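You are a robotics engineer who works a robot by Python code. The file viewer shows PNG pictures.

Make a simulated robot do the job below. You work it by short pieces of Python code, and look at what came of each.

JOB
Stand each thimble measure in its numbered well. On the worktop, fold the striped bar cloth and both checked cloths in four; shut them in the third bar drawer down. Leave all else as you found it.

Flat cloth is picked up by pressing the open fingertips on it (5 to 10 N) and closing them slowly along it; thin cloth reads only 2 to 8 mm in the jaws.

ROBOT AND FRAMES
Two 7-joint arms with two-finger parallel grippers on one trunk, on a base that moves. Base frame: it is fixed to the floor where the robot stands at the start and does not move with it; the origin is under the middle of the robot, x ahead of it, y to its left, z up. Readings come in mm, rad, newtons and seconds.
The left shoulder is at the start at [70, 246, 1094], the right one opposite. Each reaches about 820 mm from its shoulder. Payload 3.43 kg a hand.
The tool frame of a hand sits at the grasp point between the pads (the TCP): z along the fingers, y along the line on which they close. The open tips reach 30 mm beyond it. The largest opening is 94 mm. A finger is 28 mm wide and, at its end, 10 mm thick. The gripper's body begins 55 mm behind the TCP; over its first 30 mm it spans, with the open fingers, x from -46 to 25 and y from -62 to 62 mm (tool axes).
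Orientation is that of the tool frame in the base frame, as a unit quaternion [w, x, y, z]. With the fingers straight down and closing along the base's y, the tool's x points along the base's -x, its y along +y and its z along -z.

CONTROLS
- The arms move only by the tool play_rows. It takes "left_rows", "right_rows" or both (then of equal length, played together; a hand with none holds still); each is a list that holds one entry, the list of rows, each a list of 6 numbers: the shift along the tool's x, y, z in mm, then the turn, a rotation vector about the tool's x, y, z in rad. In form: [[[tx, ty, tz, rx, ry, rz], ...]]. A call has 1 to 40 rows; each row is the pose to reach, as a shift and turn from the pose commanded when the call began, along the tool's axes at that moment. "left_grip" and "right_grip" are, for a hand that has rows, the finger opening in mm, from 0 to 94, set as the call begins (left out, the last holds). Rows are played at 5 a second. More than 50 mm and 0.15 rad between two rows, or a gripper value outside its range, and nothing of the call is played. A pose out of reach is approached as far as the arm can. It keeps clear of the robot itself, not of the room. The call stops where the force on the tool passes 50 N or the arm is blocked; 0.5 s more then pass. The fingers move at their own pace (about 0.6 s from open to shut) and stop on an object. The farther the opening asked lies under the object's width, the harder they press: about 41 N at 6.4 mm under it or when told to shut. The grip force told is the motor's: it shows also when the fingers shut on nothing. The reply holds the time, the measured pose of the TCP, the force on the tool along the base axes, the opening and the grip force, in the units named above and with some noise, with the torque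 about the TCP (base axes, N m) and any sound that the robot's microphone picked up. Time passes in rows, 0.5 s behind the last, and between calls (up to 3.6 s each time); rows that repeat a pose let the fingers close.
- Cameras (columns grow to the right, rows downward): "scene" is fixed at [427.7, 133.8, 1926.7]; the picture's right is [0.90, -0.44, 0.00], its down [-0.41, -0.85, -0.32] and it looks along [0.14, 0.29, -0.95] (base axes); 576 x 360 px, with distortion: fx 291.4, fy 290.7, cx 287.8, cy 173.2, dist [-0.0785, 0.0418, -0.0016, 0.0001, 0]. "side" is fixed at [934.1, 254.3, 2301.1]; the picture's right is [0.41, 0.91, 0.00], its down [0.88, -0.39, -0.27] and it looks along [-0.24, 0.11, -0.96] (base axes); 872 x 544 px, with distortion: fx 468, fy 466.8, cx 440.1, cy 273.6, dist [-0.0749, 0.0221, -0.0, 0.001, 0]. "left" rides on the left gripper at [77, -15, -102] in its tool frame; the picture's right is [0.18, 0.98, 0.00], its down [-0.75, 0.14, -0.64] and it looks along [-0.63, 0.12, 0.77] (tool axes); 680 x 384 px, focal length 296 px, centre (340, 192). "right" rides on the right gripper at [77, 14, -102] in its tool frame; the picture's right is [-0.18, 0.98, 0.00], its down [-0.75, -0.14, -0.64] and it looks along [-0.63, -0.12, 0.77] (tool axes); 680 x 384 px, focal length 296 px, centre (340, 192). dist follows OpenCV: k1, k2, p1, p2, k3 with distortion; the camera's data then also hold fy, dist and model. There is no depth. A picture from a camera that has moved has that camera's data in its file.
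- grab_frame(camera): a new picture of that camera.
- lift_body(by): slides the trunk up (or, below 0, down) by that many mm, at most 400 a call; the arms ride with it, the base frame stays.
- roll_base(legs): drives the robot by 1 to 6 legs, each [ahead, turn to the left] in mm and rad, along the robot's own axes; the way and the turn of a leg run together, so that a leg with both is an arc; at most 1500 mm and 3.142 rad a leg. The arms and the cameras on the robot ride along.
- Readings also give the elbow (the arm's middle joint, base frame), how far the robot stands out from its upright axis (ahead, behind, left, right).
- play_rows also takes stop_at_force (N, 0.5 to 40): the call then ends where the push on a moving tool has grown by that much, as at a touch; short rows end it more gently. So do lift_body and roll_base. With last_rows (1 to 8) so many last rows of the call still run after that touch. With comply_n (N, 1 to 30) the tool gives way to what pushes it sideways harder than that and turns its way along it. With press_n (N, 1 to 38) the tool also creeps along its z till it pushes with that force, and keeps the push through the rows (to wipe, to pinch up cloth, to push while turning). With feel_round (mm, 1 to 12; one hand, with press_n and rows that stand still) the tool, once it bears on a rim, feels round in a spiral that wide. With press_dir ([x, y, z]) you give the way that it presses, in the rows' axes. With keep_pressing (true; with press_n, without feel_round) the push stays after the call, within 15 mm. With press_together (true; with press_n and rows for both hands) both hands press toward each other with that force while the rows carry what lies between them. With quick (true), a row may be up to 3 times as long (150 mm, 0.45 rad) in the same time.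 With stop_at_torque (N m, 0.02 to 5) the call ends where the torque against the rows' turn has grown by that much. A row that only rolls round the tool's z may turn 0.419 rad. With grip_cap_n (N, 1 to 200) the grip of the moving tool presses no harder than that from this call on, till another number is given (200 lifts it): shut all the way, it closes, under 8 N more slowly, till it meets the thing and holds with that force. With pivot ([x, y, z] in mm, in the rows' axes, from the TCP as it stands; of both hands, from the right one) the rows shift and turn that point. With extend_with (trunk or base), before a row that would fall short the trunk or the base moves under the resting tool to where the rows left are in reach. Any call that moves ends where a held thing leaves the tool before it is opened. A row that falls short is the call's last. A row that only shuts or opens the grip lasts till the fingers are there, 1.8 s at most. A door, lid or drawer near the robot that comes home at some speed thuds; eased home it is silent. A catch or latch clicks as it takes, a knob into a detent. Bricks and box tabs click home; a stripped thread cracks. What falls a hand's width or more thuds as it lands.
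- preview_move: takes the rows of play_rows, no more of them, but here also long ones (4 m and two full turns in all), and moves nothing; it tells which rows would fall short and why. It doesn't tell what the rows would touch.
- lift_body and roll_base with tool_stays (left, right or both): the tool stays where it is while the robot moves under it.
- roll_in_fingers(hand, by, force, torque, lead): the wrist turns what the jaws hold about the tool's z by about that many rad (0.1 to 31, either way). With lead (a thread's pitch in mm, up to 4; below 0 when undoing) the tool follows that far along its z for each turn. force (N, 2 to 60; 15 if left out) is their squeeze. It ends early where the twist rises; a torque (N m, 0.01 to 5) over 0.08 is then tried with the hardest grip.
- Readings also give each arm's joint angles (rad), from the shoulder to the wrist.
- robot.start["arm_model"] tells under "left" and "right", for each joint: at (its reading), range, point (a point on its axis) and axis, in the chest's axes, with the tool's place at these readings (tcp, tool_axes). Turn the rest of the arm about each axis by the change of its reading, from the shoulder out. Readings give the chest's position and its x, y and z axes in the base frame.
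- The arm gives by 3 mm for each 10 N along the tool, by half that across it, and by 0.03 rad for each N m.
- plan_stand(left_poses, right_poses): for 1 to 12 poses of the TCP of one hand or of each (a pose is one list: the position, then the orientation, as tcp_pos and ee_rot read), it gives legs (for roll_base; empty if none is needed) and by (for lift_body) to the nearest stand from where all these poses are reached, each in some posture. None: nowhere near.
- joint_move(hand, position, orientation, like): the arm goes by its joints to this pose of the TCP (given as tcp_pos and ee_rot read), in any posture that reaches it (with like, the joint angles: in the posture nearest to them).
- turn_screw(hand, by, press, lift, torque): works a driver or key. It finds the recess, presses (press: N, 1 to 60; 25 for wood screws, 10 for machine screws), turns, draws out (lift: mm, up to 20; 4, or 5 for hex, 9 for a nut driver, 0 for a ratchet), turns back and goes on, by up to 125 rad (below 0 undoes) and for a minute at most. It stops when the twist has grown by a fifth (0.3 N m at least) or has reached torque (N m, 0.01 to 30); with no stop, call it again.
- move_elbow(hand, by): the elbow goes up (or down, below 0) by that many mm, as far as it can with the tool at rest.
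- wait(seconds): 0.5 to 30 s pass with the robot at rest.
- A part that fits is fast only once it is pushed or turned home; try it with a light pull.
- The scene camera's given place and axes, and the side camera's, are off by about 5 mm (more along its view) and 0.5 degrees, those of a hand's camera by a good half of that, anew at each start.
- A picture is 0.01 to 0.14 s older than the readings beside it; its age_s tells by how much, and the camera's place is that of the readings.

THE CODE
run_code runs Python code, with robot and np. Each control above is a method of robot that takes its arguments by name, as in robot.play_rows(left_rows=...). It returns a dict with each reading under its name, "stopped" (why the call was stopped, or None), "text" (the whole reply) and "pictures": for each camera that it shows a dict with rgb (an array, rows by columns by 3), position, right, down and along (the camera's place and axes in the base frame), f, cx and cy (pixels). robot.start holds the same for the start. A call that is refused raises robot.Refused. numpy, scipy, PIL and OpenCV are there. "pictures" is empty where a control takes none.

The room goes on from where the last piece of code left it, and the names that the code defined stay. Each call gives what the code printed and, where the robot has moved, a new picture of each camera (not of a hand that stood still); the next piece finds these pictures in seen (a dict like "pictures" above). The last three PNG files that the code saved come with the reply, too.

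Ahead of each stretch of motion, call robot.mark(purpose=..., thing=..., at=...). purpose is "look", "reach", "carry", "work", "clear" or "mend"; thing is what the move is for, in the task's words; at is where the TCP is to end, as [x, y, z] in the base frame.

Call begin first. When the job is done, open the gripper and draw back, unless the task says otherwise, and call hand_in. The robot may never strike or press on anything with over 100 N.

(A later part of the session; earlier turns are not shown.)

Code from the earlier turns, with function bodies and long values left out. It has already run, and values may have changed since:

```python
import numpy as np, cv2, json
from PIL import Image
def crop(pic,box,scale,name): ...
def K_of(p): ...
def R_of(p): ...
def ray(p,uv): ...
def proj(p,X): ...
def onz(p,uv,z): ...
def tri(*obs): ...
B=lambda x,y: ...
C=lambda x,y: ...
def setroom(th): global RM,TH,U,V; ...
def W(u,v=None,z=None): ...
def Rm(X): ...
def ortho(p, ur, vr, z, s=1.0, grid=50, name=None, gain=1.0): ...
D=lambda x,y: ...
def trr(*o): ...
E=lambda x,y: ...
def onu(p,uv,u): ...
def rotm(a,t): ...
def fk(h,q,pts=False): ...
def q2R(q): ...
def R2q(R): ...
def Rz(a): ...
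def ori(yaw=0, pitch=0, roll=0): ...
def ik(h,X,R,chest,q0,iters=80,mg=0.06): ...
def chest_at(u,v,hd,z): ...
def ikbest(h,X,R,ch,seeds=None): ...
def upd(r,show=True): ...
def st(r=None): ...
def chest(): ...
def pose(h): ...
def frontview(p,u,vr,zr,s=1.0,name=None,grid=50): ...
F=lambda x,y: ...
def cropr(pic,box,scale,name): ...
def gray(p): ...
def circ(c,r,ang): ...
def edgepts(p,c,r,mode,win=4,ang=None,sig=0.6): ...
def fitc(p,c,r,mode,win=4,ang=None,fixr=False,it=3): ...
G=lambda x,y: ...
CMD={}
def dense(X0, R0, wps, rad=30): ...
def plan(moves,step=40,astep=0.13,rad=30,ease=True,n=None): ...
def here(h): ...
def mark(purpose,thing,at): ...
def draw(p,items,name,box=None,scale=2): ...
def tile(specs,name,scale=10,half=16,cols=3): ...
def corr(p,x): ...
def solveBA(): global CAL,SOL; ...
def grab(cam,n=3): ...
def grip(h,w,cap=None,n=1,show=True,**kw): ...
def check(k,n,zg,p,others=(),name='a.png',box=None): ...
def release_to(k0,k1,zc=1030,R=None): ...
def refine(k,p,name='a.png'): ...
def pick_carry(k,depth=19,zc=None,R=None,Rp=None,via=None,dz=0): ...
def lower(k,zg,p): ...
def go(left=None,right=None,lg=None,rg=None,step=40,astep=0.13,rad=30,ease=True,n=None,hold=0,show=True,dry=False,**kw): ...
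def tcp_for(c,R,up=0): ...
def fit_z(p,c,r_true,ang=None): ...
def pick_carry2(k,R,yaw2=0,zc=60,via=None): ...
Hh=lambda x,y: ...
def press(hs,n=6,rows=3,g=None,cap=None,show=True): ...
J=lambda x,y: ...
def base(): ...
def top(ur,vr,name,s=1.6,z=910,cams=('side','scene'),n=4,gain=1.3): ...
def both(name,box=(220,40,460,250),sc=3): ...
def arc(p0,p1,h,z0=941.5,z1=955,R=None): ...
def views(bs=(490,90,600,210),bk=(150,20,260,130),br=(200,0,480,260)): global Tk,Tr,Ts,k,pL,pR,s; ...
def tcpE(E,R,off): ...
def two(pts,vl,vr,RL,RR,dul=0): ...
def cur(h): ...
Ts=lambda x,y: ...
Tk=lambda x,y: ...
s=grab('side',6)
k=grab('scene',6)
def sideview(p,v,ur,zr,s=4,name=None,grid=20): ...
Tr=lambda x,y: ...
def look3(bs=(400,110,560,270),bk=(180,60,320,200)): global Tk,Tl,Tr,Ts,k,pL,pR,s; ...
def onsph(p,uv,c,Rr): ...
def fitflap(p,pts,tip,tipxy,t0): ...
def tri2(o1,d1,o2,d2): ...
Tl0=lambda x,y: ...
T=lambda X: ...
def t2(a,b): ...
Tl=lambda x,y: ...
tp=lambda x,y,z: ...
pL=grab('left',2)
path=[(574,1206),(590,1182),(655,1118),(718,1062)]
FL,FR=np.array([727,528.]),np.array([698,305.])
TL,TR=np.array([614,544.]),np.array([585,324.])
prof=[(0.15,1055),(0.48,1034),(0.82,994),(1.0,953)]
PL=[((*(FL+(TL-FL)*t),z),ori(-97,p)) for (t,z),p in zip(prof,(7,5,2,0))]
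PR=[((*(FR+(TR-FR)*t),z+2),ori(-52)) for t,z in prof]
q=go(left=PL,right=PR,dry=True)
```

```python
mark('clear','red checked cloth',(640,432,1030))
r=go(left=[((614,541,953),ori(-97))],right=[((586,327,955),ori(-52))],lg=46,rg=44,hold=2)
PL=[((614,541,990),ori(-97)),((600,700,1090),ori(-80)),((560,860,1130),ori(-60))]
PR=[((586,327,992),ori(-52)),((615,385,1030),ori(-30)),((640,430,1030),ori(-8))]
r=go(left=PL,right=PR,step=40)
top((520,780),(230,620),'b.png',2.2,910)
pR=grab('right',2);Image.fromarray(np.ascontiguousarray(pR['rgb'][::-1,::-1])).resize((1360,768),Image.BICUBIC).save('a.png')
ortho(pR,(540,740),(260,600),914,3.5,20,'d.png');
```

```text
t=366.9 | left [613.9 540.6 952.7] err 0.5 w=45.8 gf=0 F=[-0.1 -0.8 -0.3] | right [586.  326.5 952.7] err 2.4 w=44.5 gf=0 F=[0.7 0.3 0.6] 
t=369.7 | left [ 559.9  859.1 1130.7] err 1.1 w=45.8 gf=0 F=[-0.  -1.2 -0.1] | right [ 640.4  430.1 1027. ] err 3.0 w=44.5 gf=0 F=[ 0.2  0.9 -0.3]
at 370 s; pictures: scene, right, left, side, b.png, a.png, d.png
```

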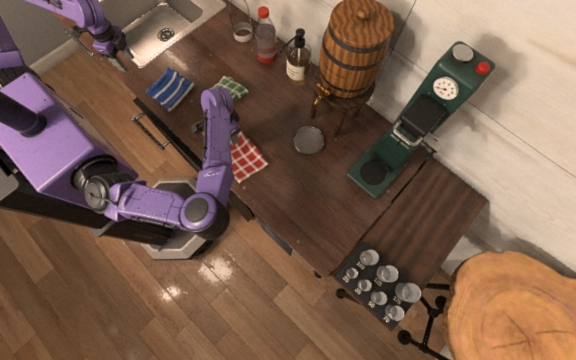

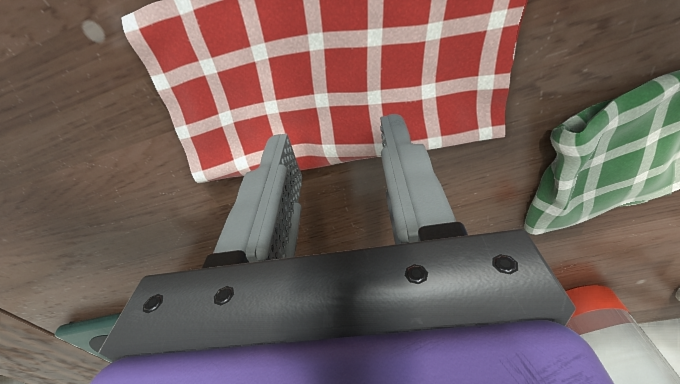

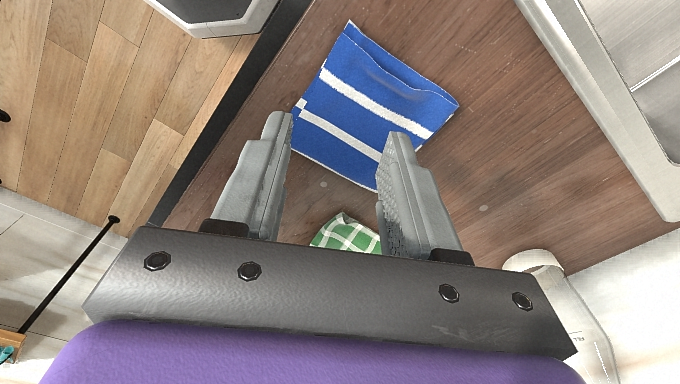

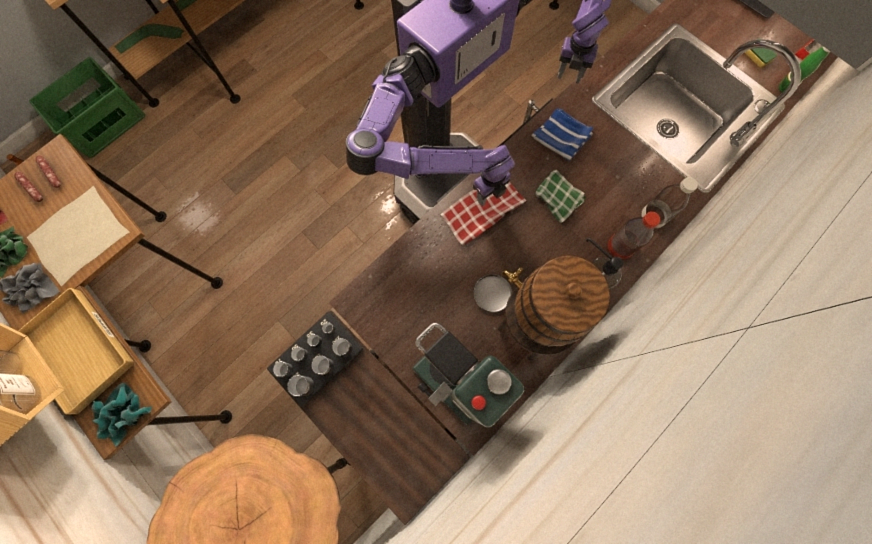

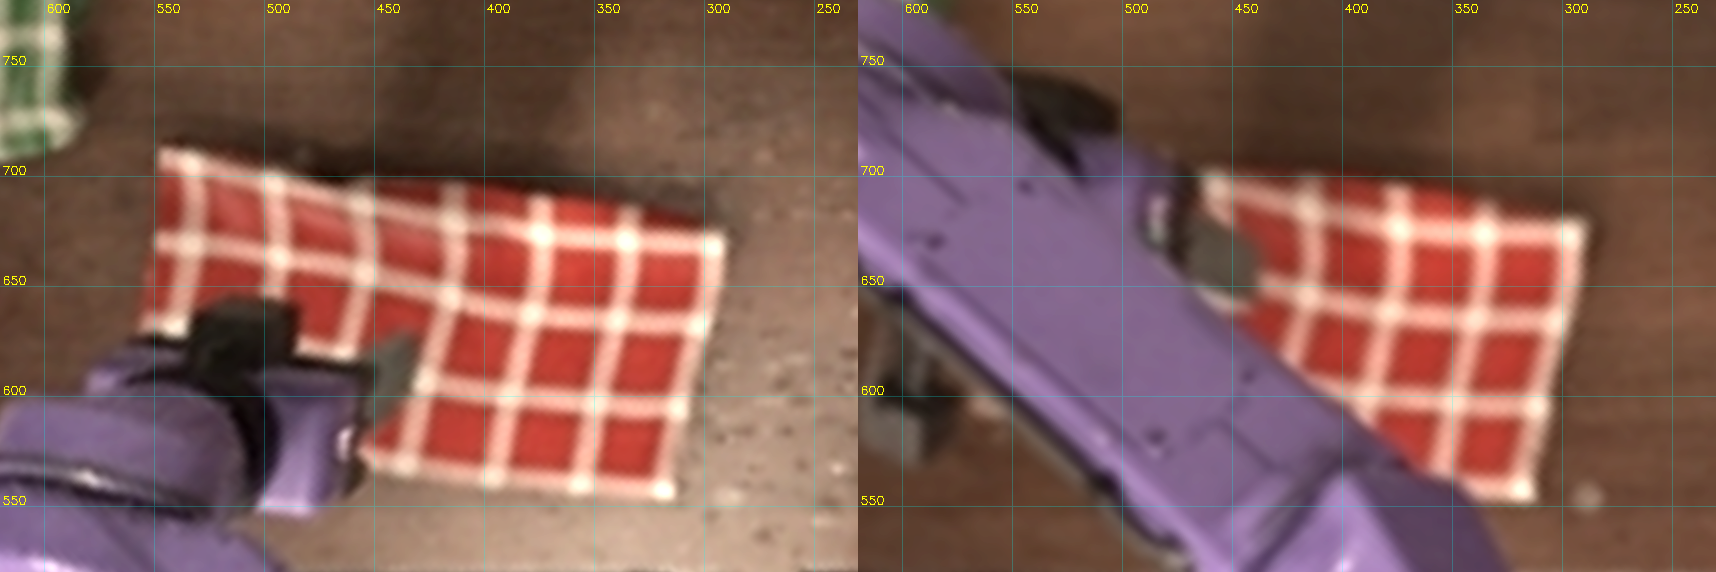

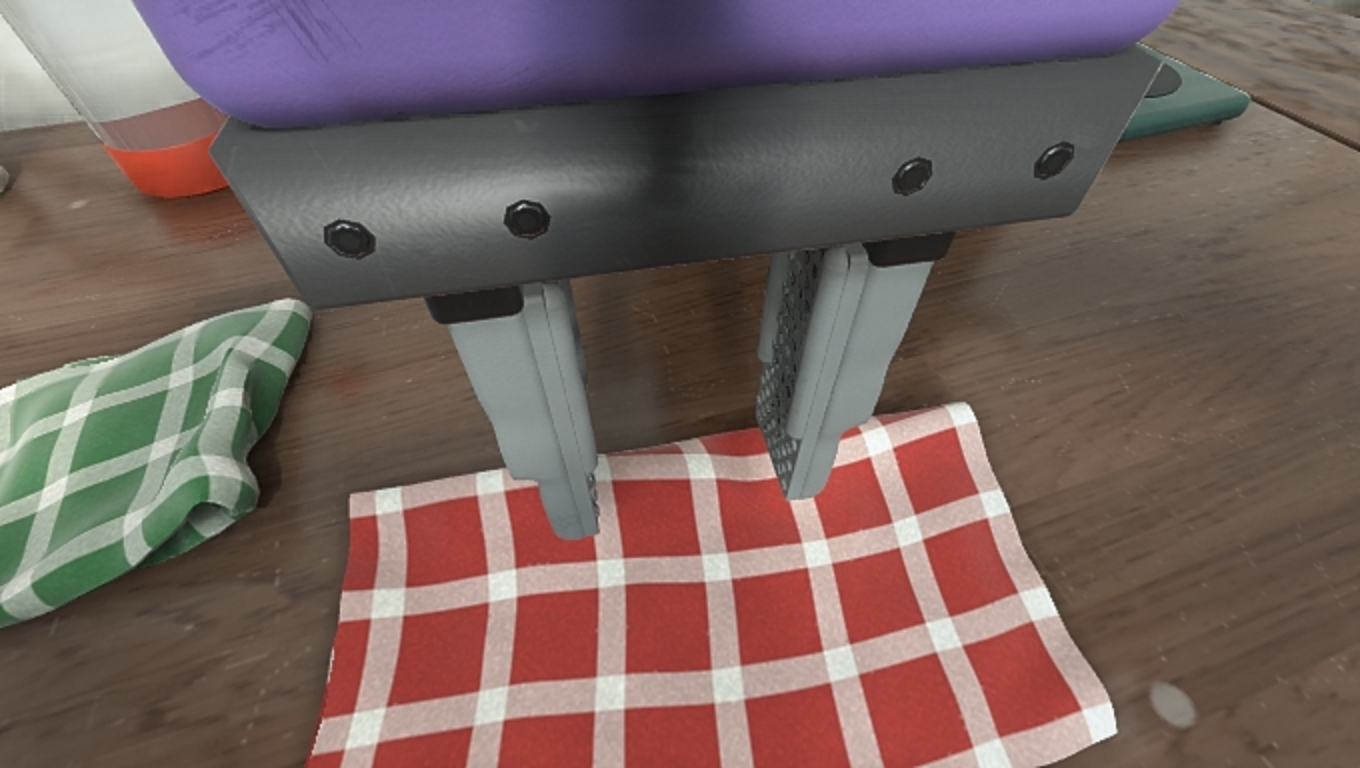

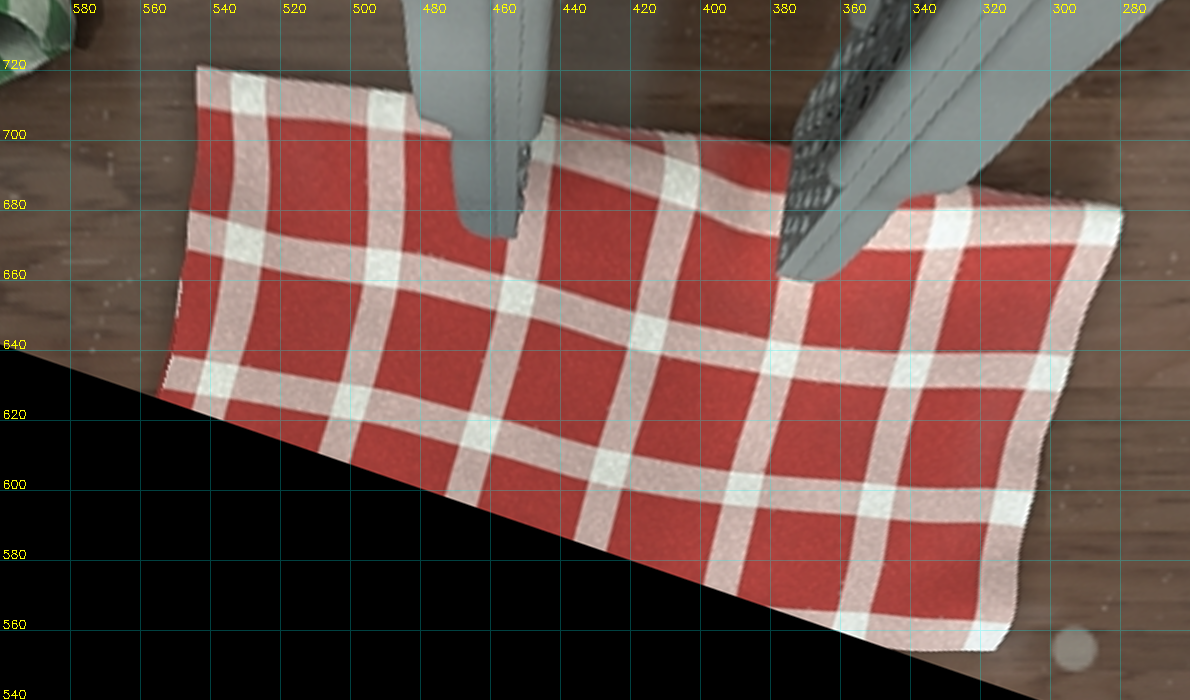

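```python
mark('reach','red checked cloth',(638,429,942))
r=go(right=[((638,429,949),ori(-9))],step=25)
r=press(['right'],10,3)
r=press(['right'],10,5,g=0,cap=25)
pR=grab('right',2);Image.fromarray(np.ascontiguousarray(pR['rgb'][::-1,::-1])).resize((1360,768),Image.BICUBIC).save('a.png')
top((520,780),(230,620),'b.png',2.2,910);
```

```text
t=371.3 | right [637.7 428.5 946. ] err 3.0 w=44.5 gf=0 F=[0.  0.4 0.5] 
press right t=372.3 None [638.3 428.7 941.8] w 44.5 gf 0.0 F [-0.3 -1.1 11.6]
press right t=374.9 None [638.  428.9 941.8] w 9.6 gf 22.3 F [-0.   0.8  9.7]
at 375 s; pictures: scene, right, side, a.png, b.png
```

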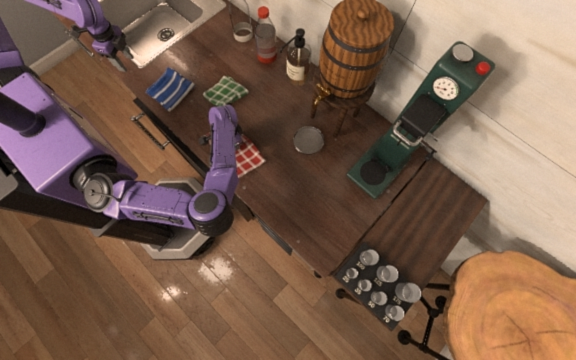

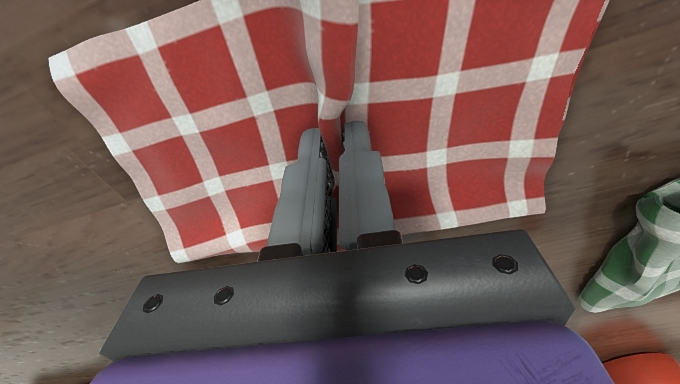

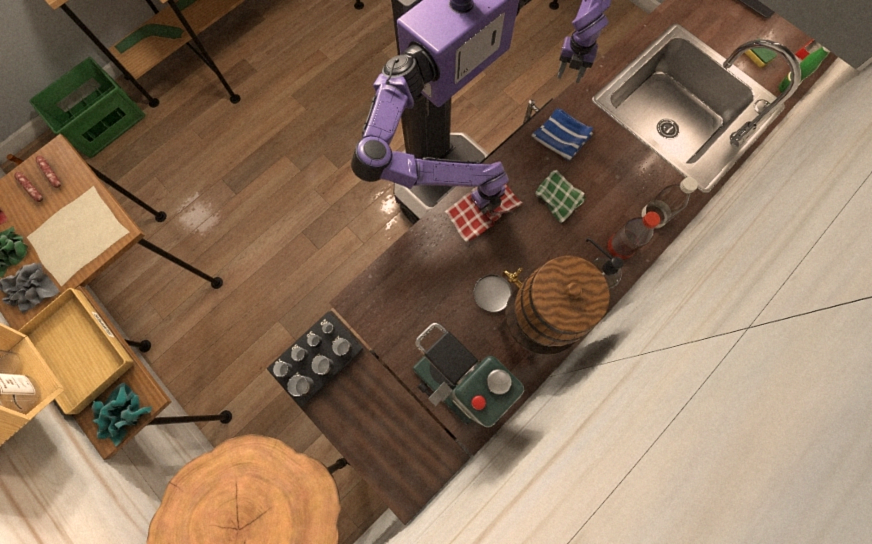

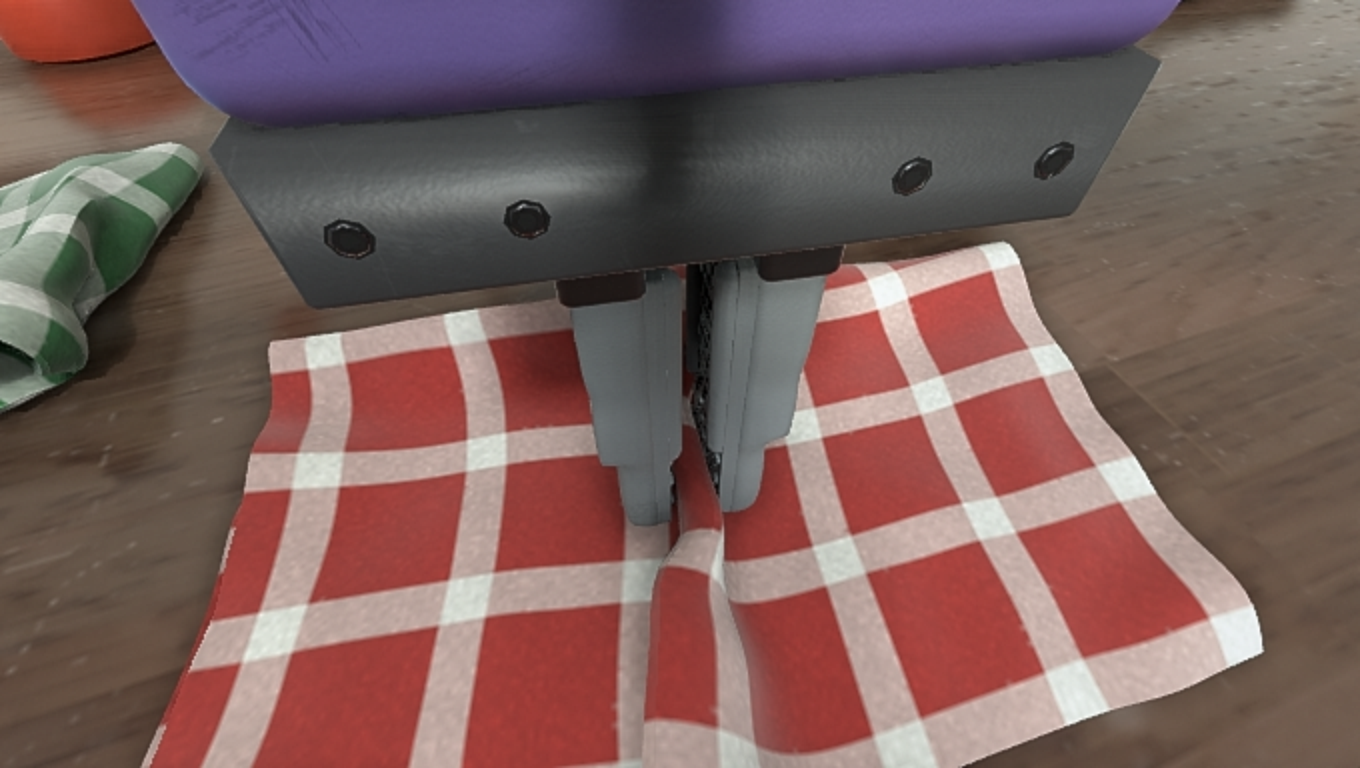

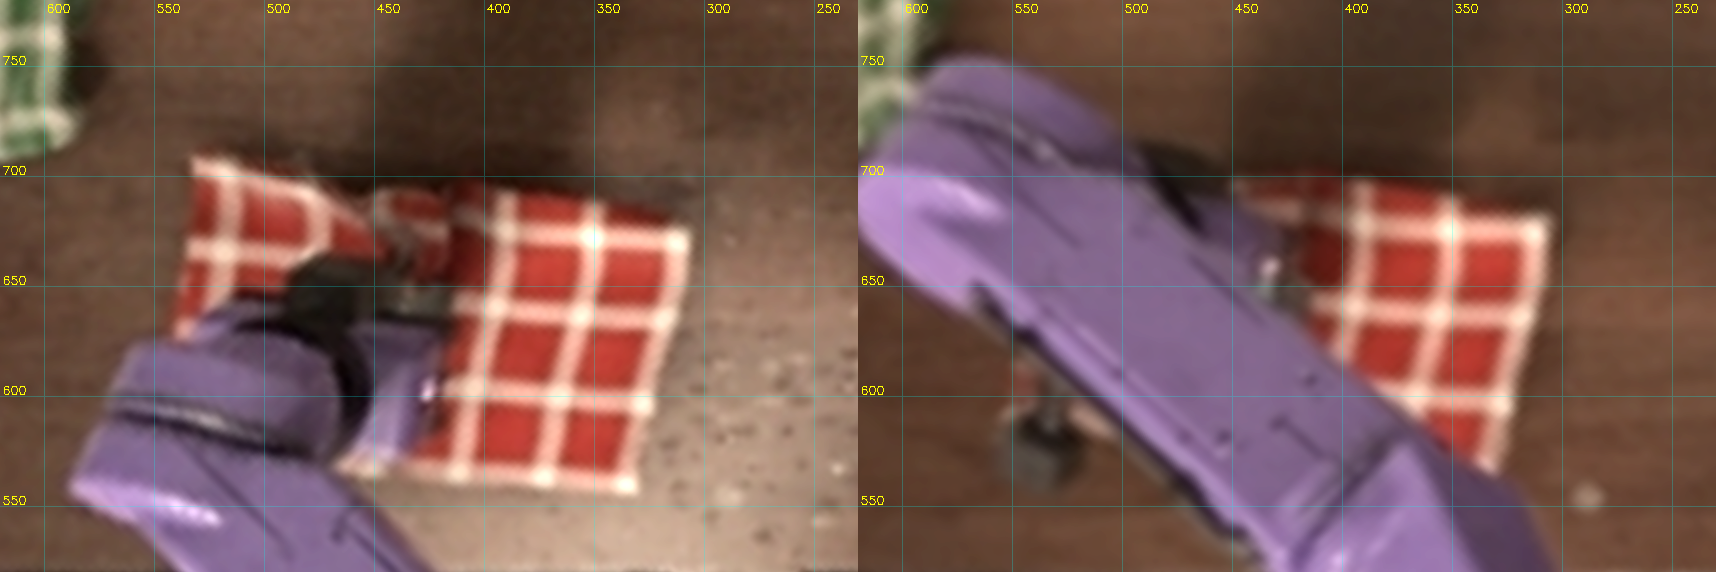

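```python
CMD['right']=(pose('right')[0],ori(-9))
mark('work','red checked cloth',(645,470,1082))
r=go(right=[((638,430,1030),ori(-7)),((645,470,1082),ori(0))],step=18,hold=2)
look3((460,150,560,250),(185,90,275,180))
```

```text
t=377.5 | right [ 645.5  469.7 1078. ] err 4.0 w=9.0 gf=25 F=[1.  1.1 0. ]
at 378 s; pictures: scene, right, side, a.png, b.png, c.png
```

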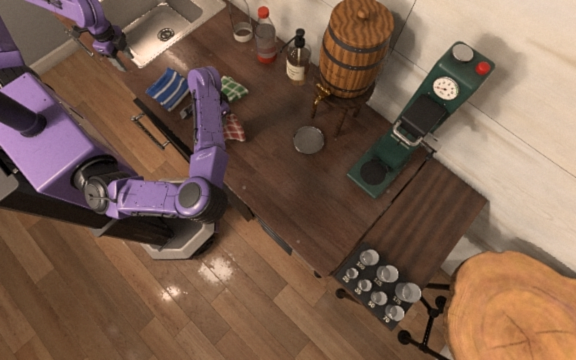

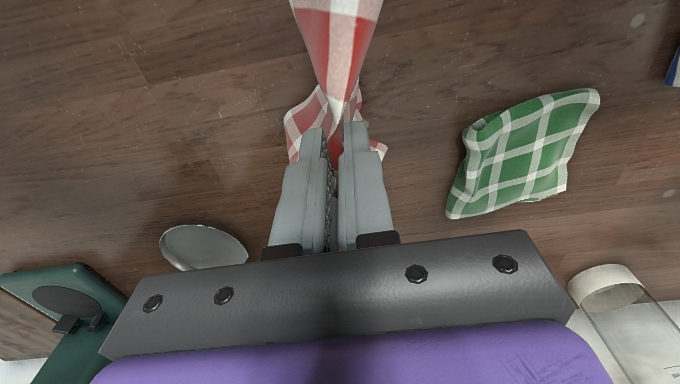

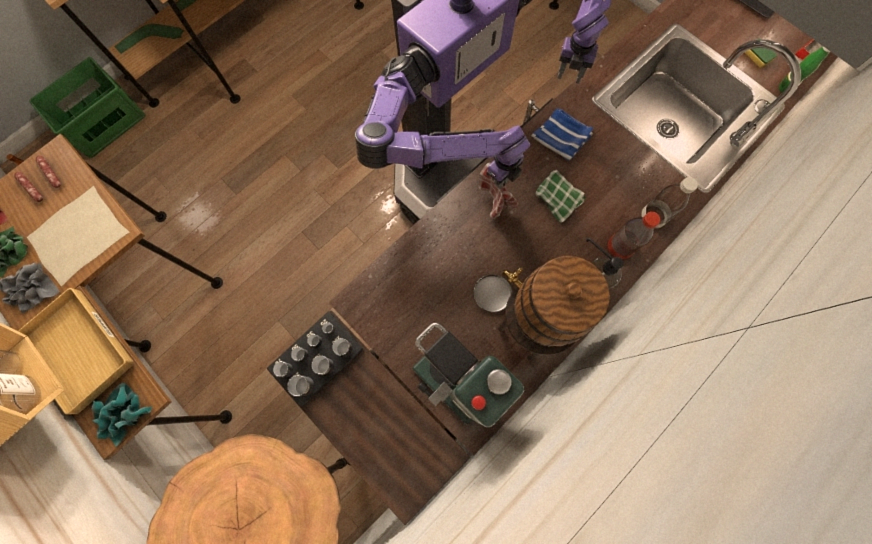

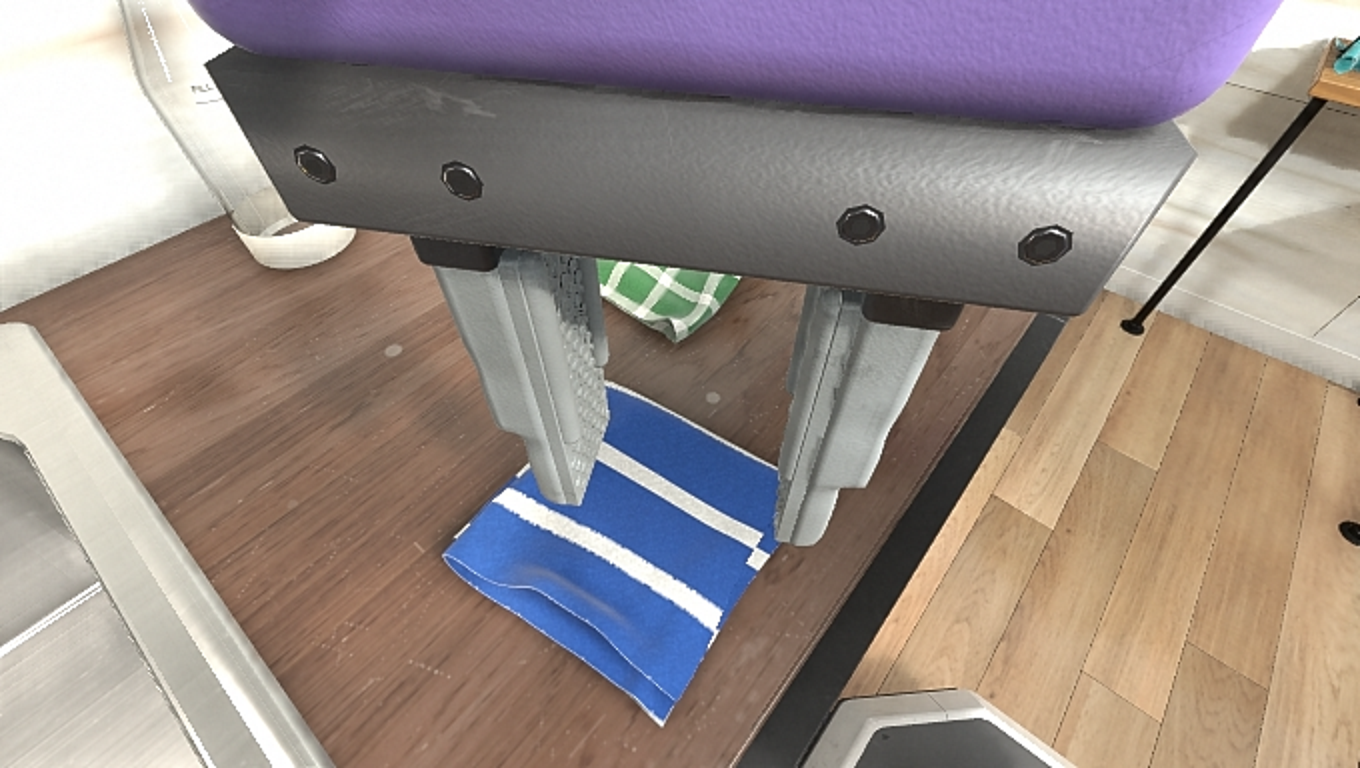

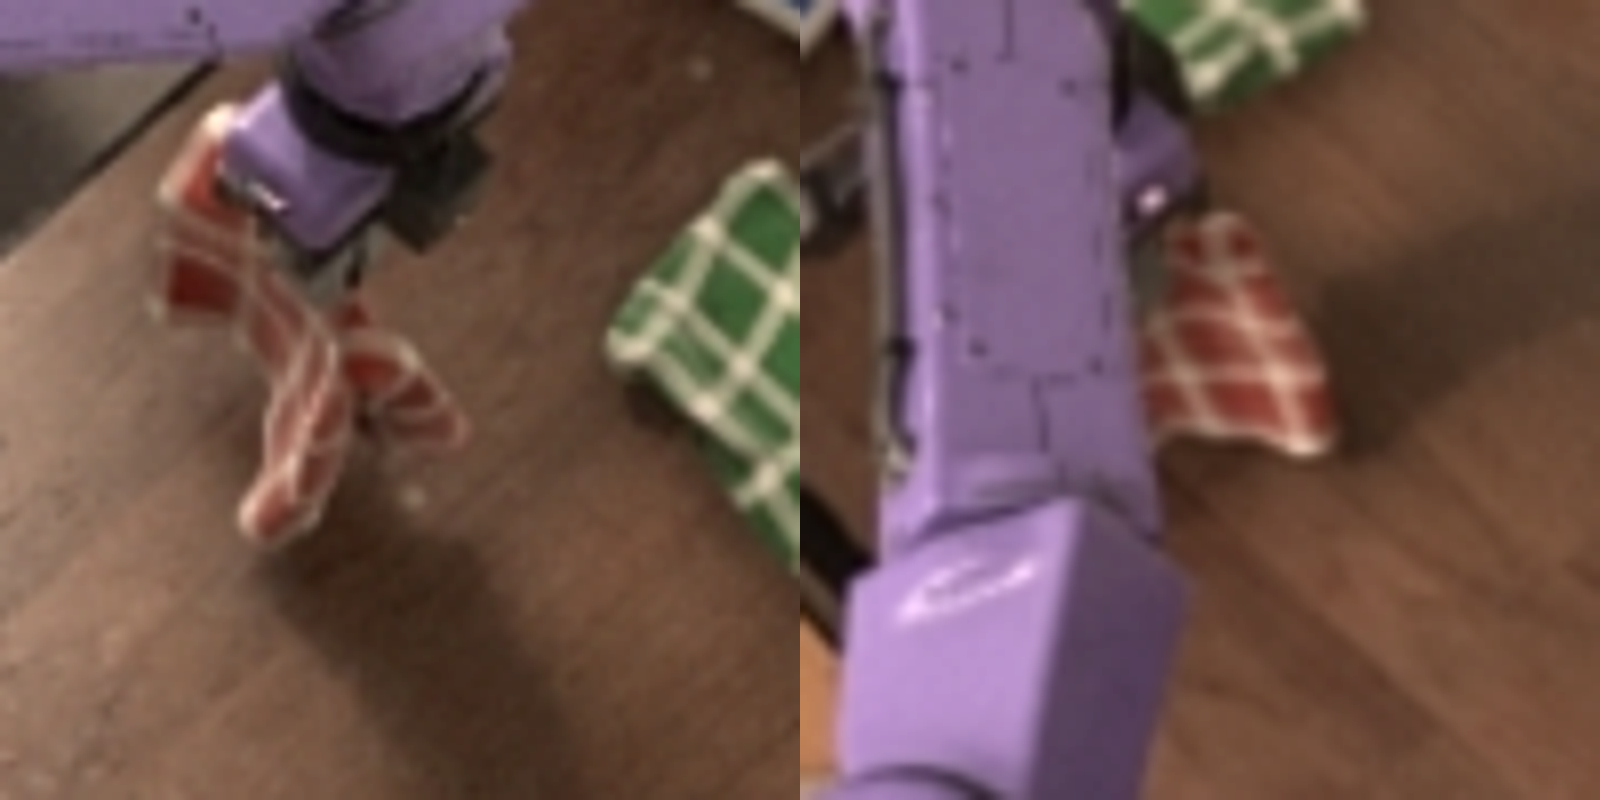

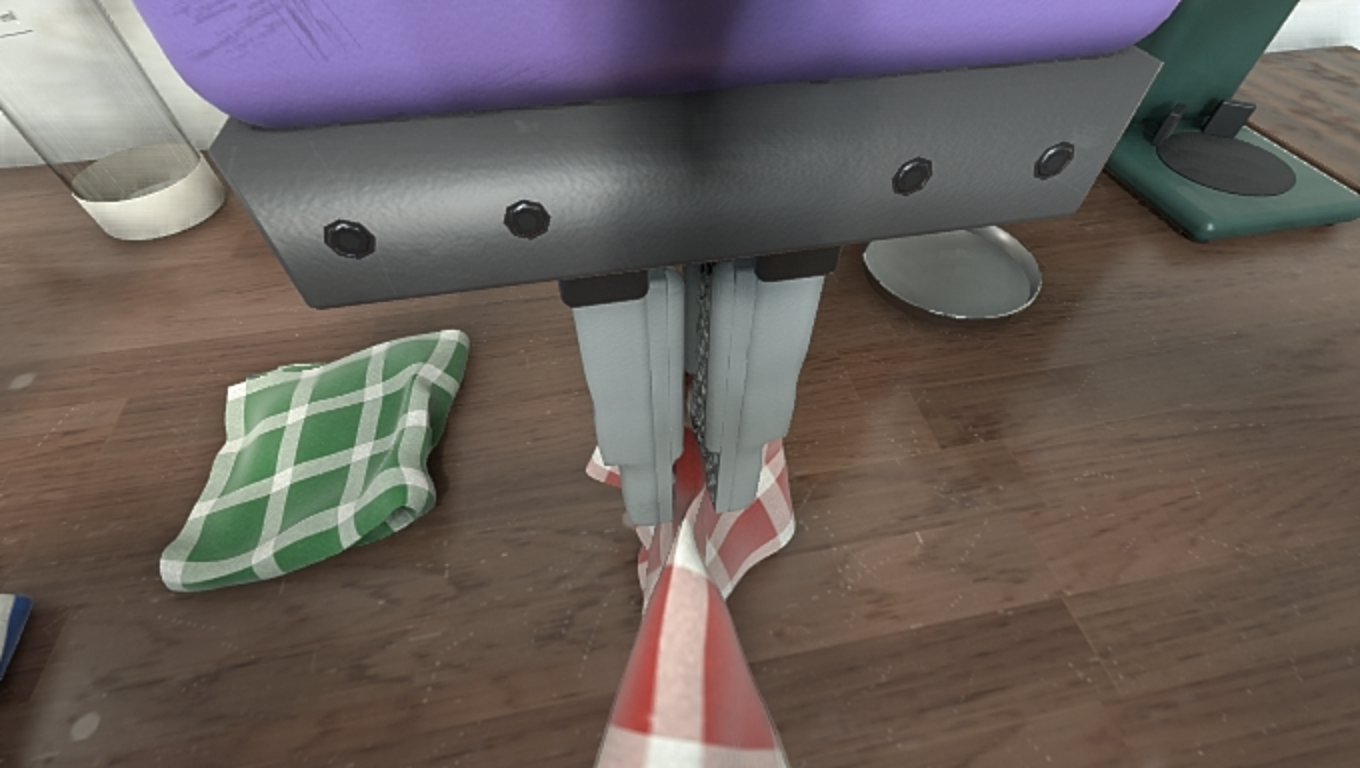

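```python
print('R far',trr((s,Ts(262,535)),(k,Tk(1318,447)),(pR,Tr(793,535))),trr((s,Ts(262,535)),(k,Tk(1318,447))))
print('L far',trr((s,Ts(462,432)),(pR,Tr(590,468))))
print('R near',[Rm(onz(s,Ts(158,318),z)) for z in (935,960)])
print('R mid',[Rm(onz(s,Ts(268,385),z)) for z in (935,)],[Rm(onz(k,Tk(1160,437),z)) for z in (935,)])
```

```text
R far (array([677. , 417.1, 931.7]), [4.5, 1.1, 4.8]) (array([678.8, 422.7, 922.3]), [0.3, 0.3])
L far (array([710.2, 498. , 955.4]), [0.0, 0.0])
R near [array([587.8, 456. , 935. ]), array([594.7, 445.9, 960. ])]
R mid [array([638.7, 466.4, 935. ])] [array([633.2, 468.5, 935. ])]
at 378 s; pictures: none, as the robot has not moved
```

```python
mark('work','red checked cloth',(648,300,958))
P=[((648,455,1064),ori(0,0,4)),((648,415,1048),ori(0,0,12)),((648,365,1012),ori(0,0,24)),((648,320,972),ori(0,0,36)),((648,300,956),ori(0,0,40))]
q=go(right=P,dry=True)
if 'every row' in str(q.get('text') if isinstance(q,dict) else q):
    r=go(right=P,step=14,rad=20)
    pR=grab('right',2);Image.fromarray(np.ascontiguousarray(pR['rgb'][::-1,::-1])).resize((1360,768),Image.BICUBIC).save('a.png')
    top((520,780),(230,520),'b.png',2.8,910);
```

```text
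every row is in reach
t=382.1 | right [647.7 299.  951.8] err 4.3 w=9.0 gf=26 F=[-0.1  0.   1. ]
at 382 s; pictures: scene, right, side, a.png, b.png
```

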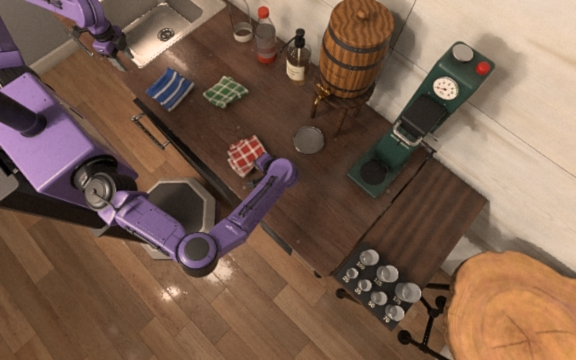

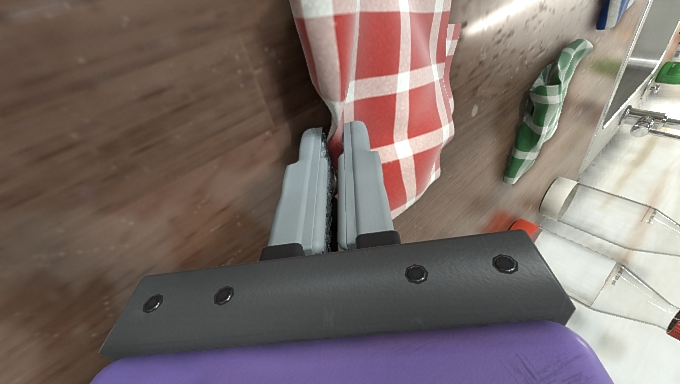

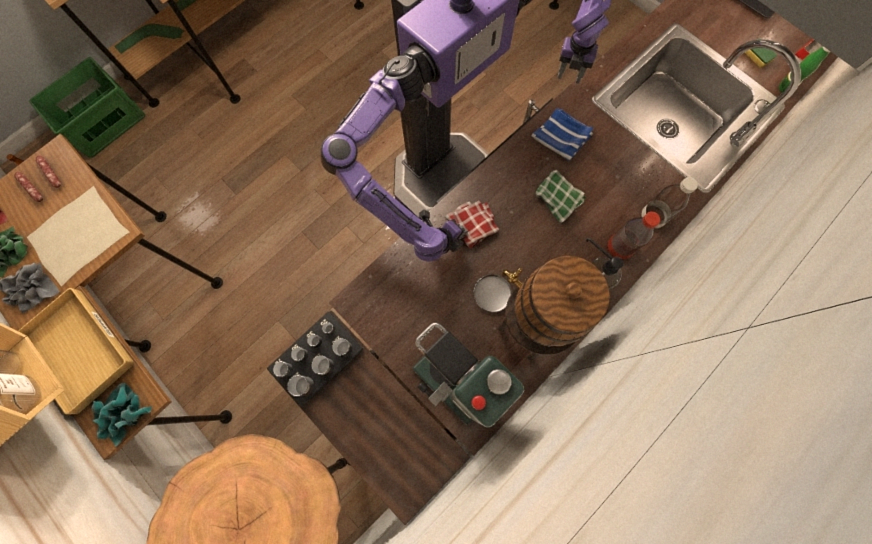

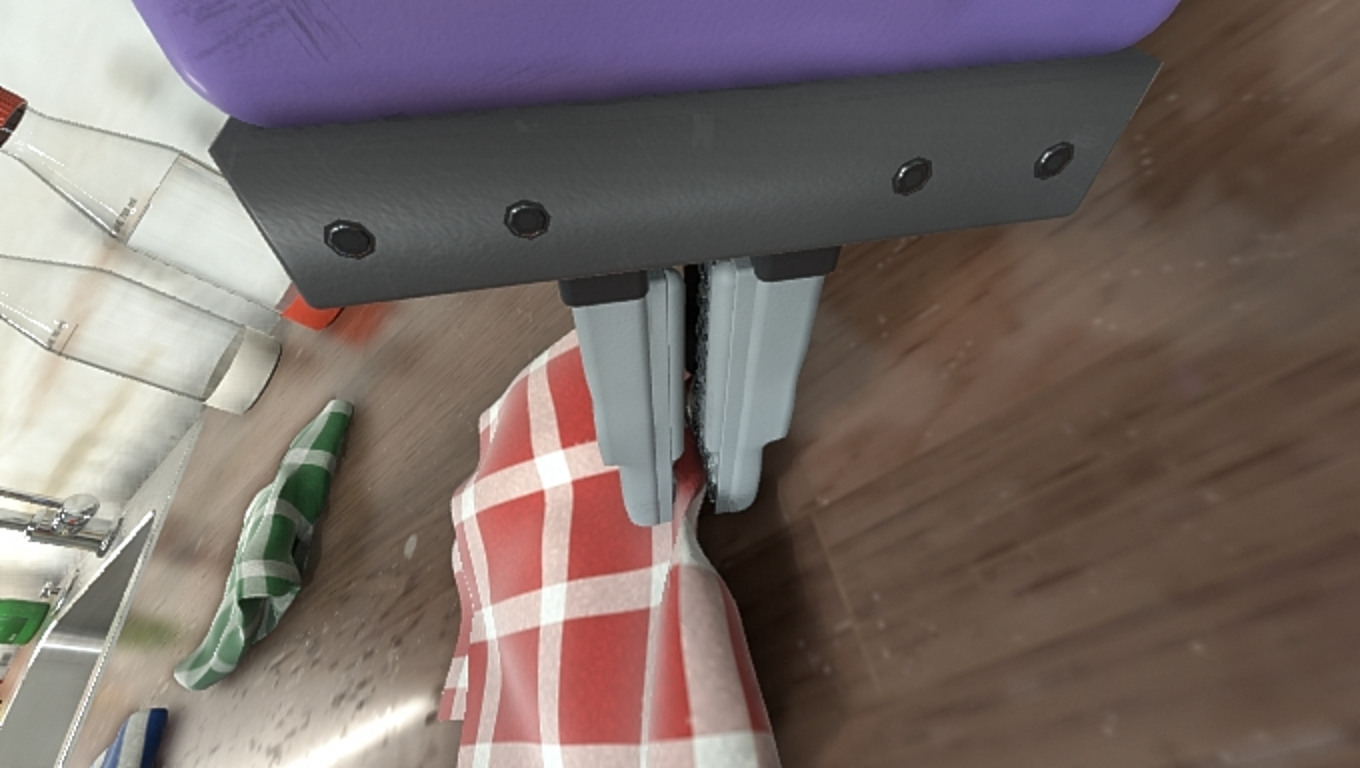

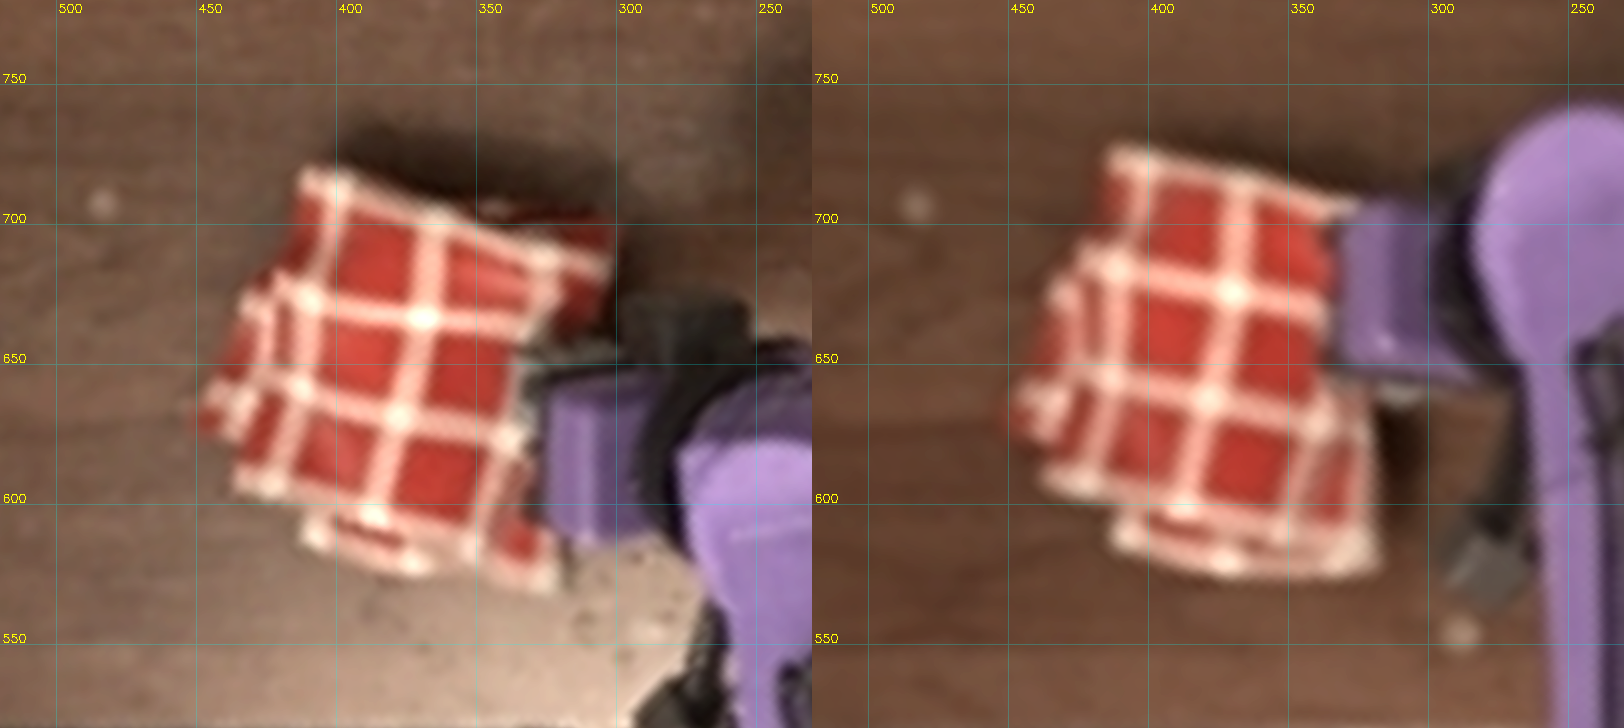

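```python
mark('look','red checked cloth',(700,550,985))
P=[((640,700,1060),ori(-85,35)),((700,550,990),ori(-98,56))]
q=go(left=P,dry=True)
if 'every row' in str(q.get('text') if isinstance(q,dict) else q):
    r=go(left=P,lg=94)
    pL=grab('left',3);cropr(pL,(220,20,480,200),5,'a.png')
```

```text
every row is in reach
t=385.1 | left [699.5 550.3 990.7] err 0.9 w=93.4 gf=0 F=[ 0.5  0.1 -2. ]
at 385 s; pictures: scene, left, side, a.png
```

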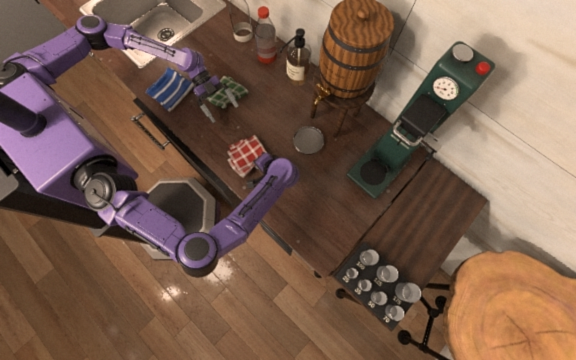

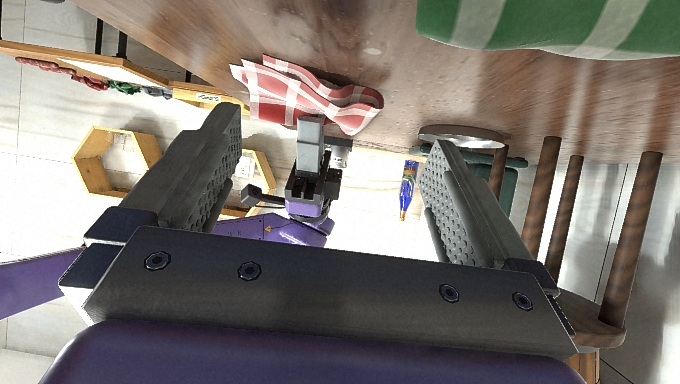

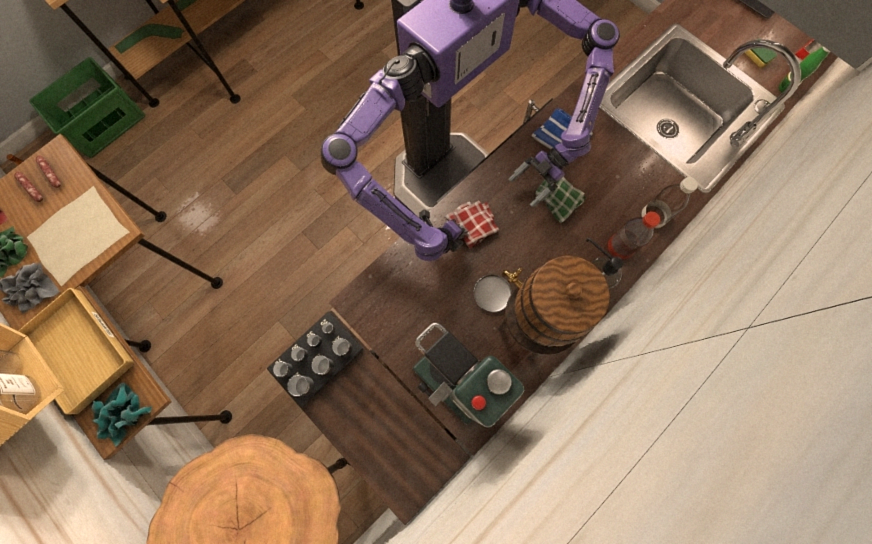

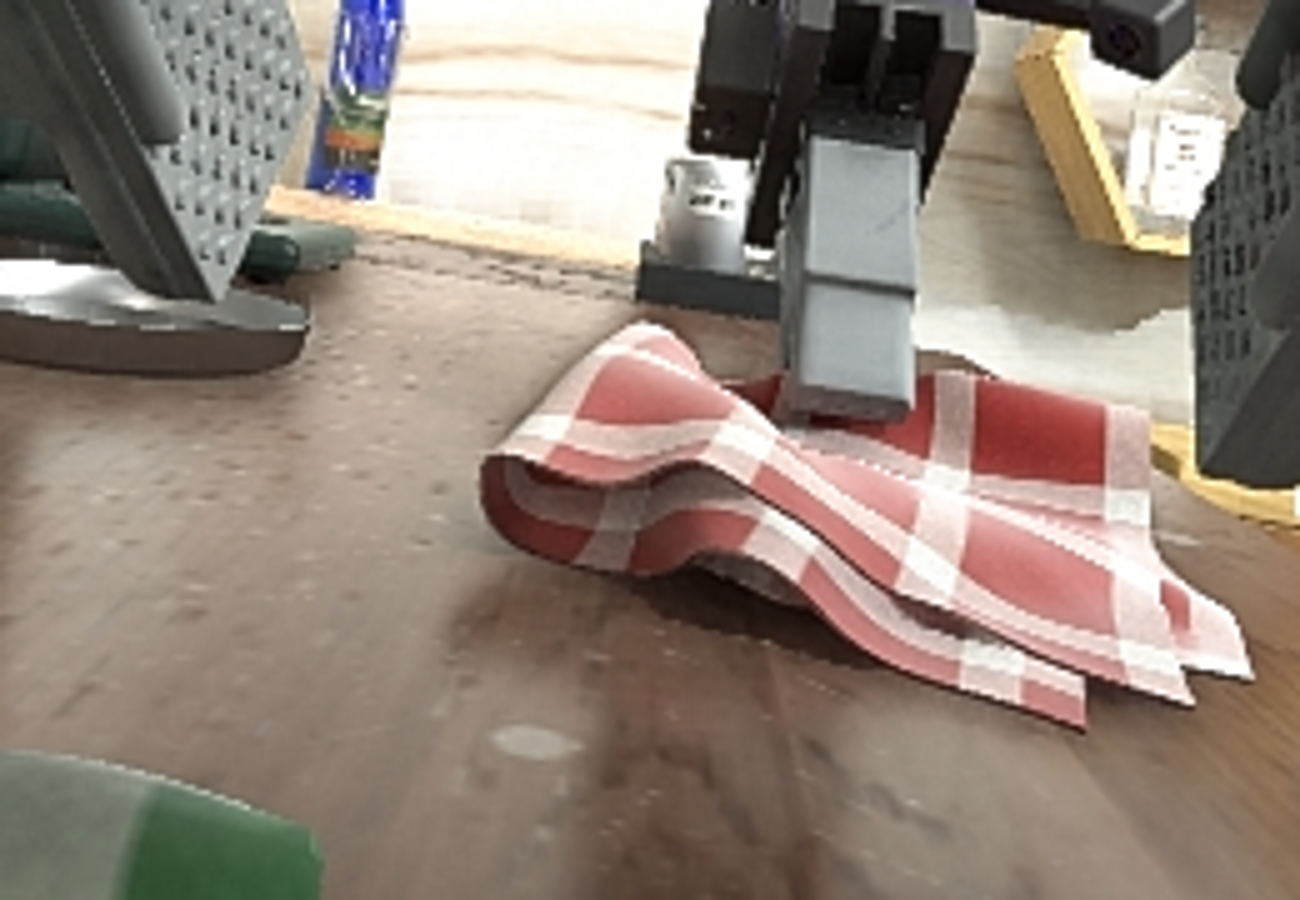

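```python
mark('mend','red checked cloth',(470,140,1075))
PR=[((648,330,1010),ori(0,0,22)),((630,320,1085),ori(15,0,5)),((540,200,1090),ori(60)),((470,140,1075),ori(90))]
PL=[((660,640,1070),ori(-90,40)),((560,860,1130),ori(-60))]
q=go(left=PL,right=PR,dry=True)
if 'every row' in str(q.get('text') if isinstance(q,dict) else q):
    r=go(left=PL,right=PR,lg=40,step=30,hold=2)
    look3((340,170,450,270),(200,170,300,260))
```

```text
every row is in reach
t=389.2 | left [ 560.   859.3 1130.8] err 1.1 w=39.7 gf=0 F=[ 0.1 -0.6 -0.3] | right [ 470.3  139.7 1071.5] err 3.5 w=8.6 gf=25 F=[0.1 0.4 0.5]
at 390 s; pictures: scene, right, left, side, a.png, b.png, c.png
```

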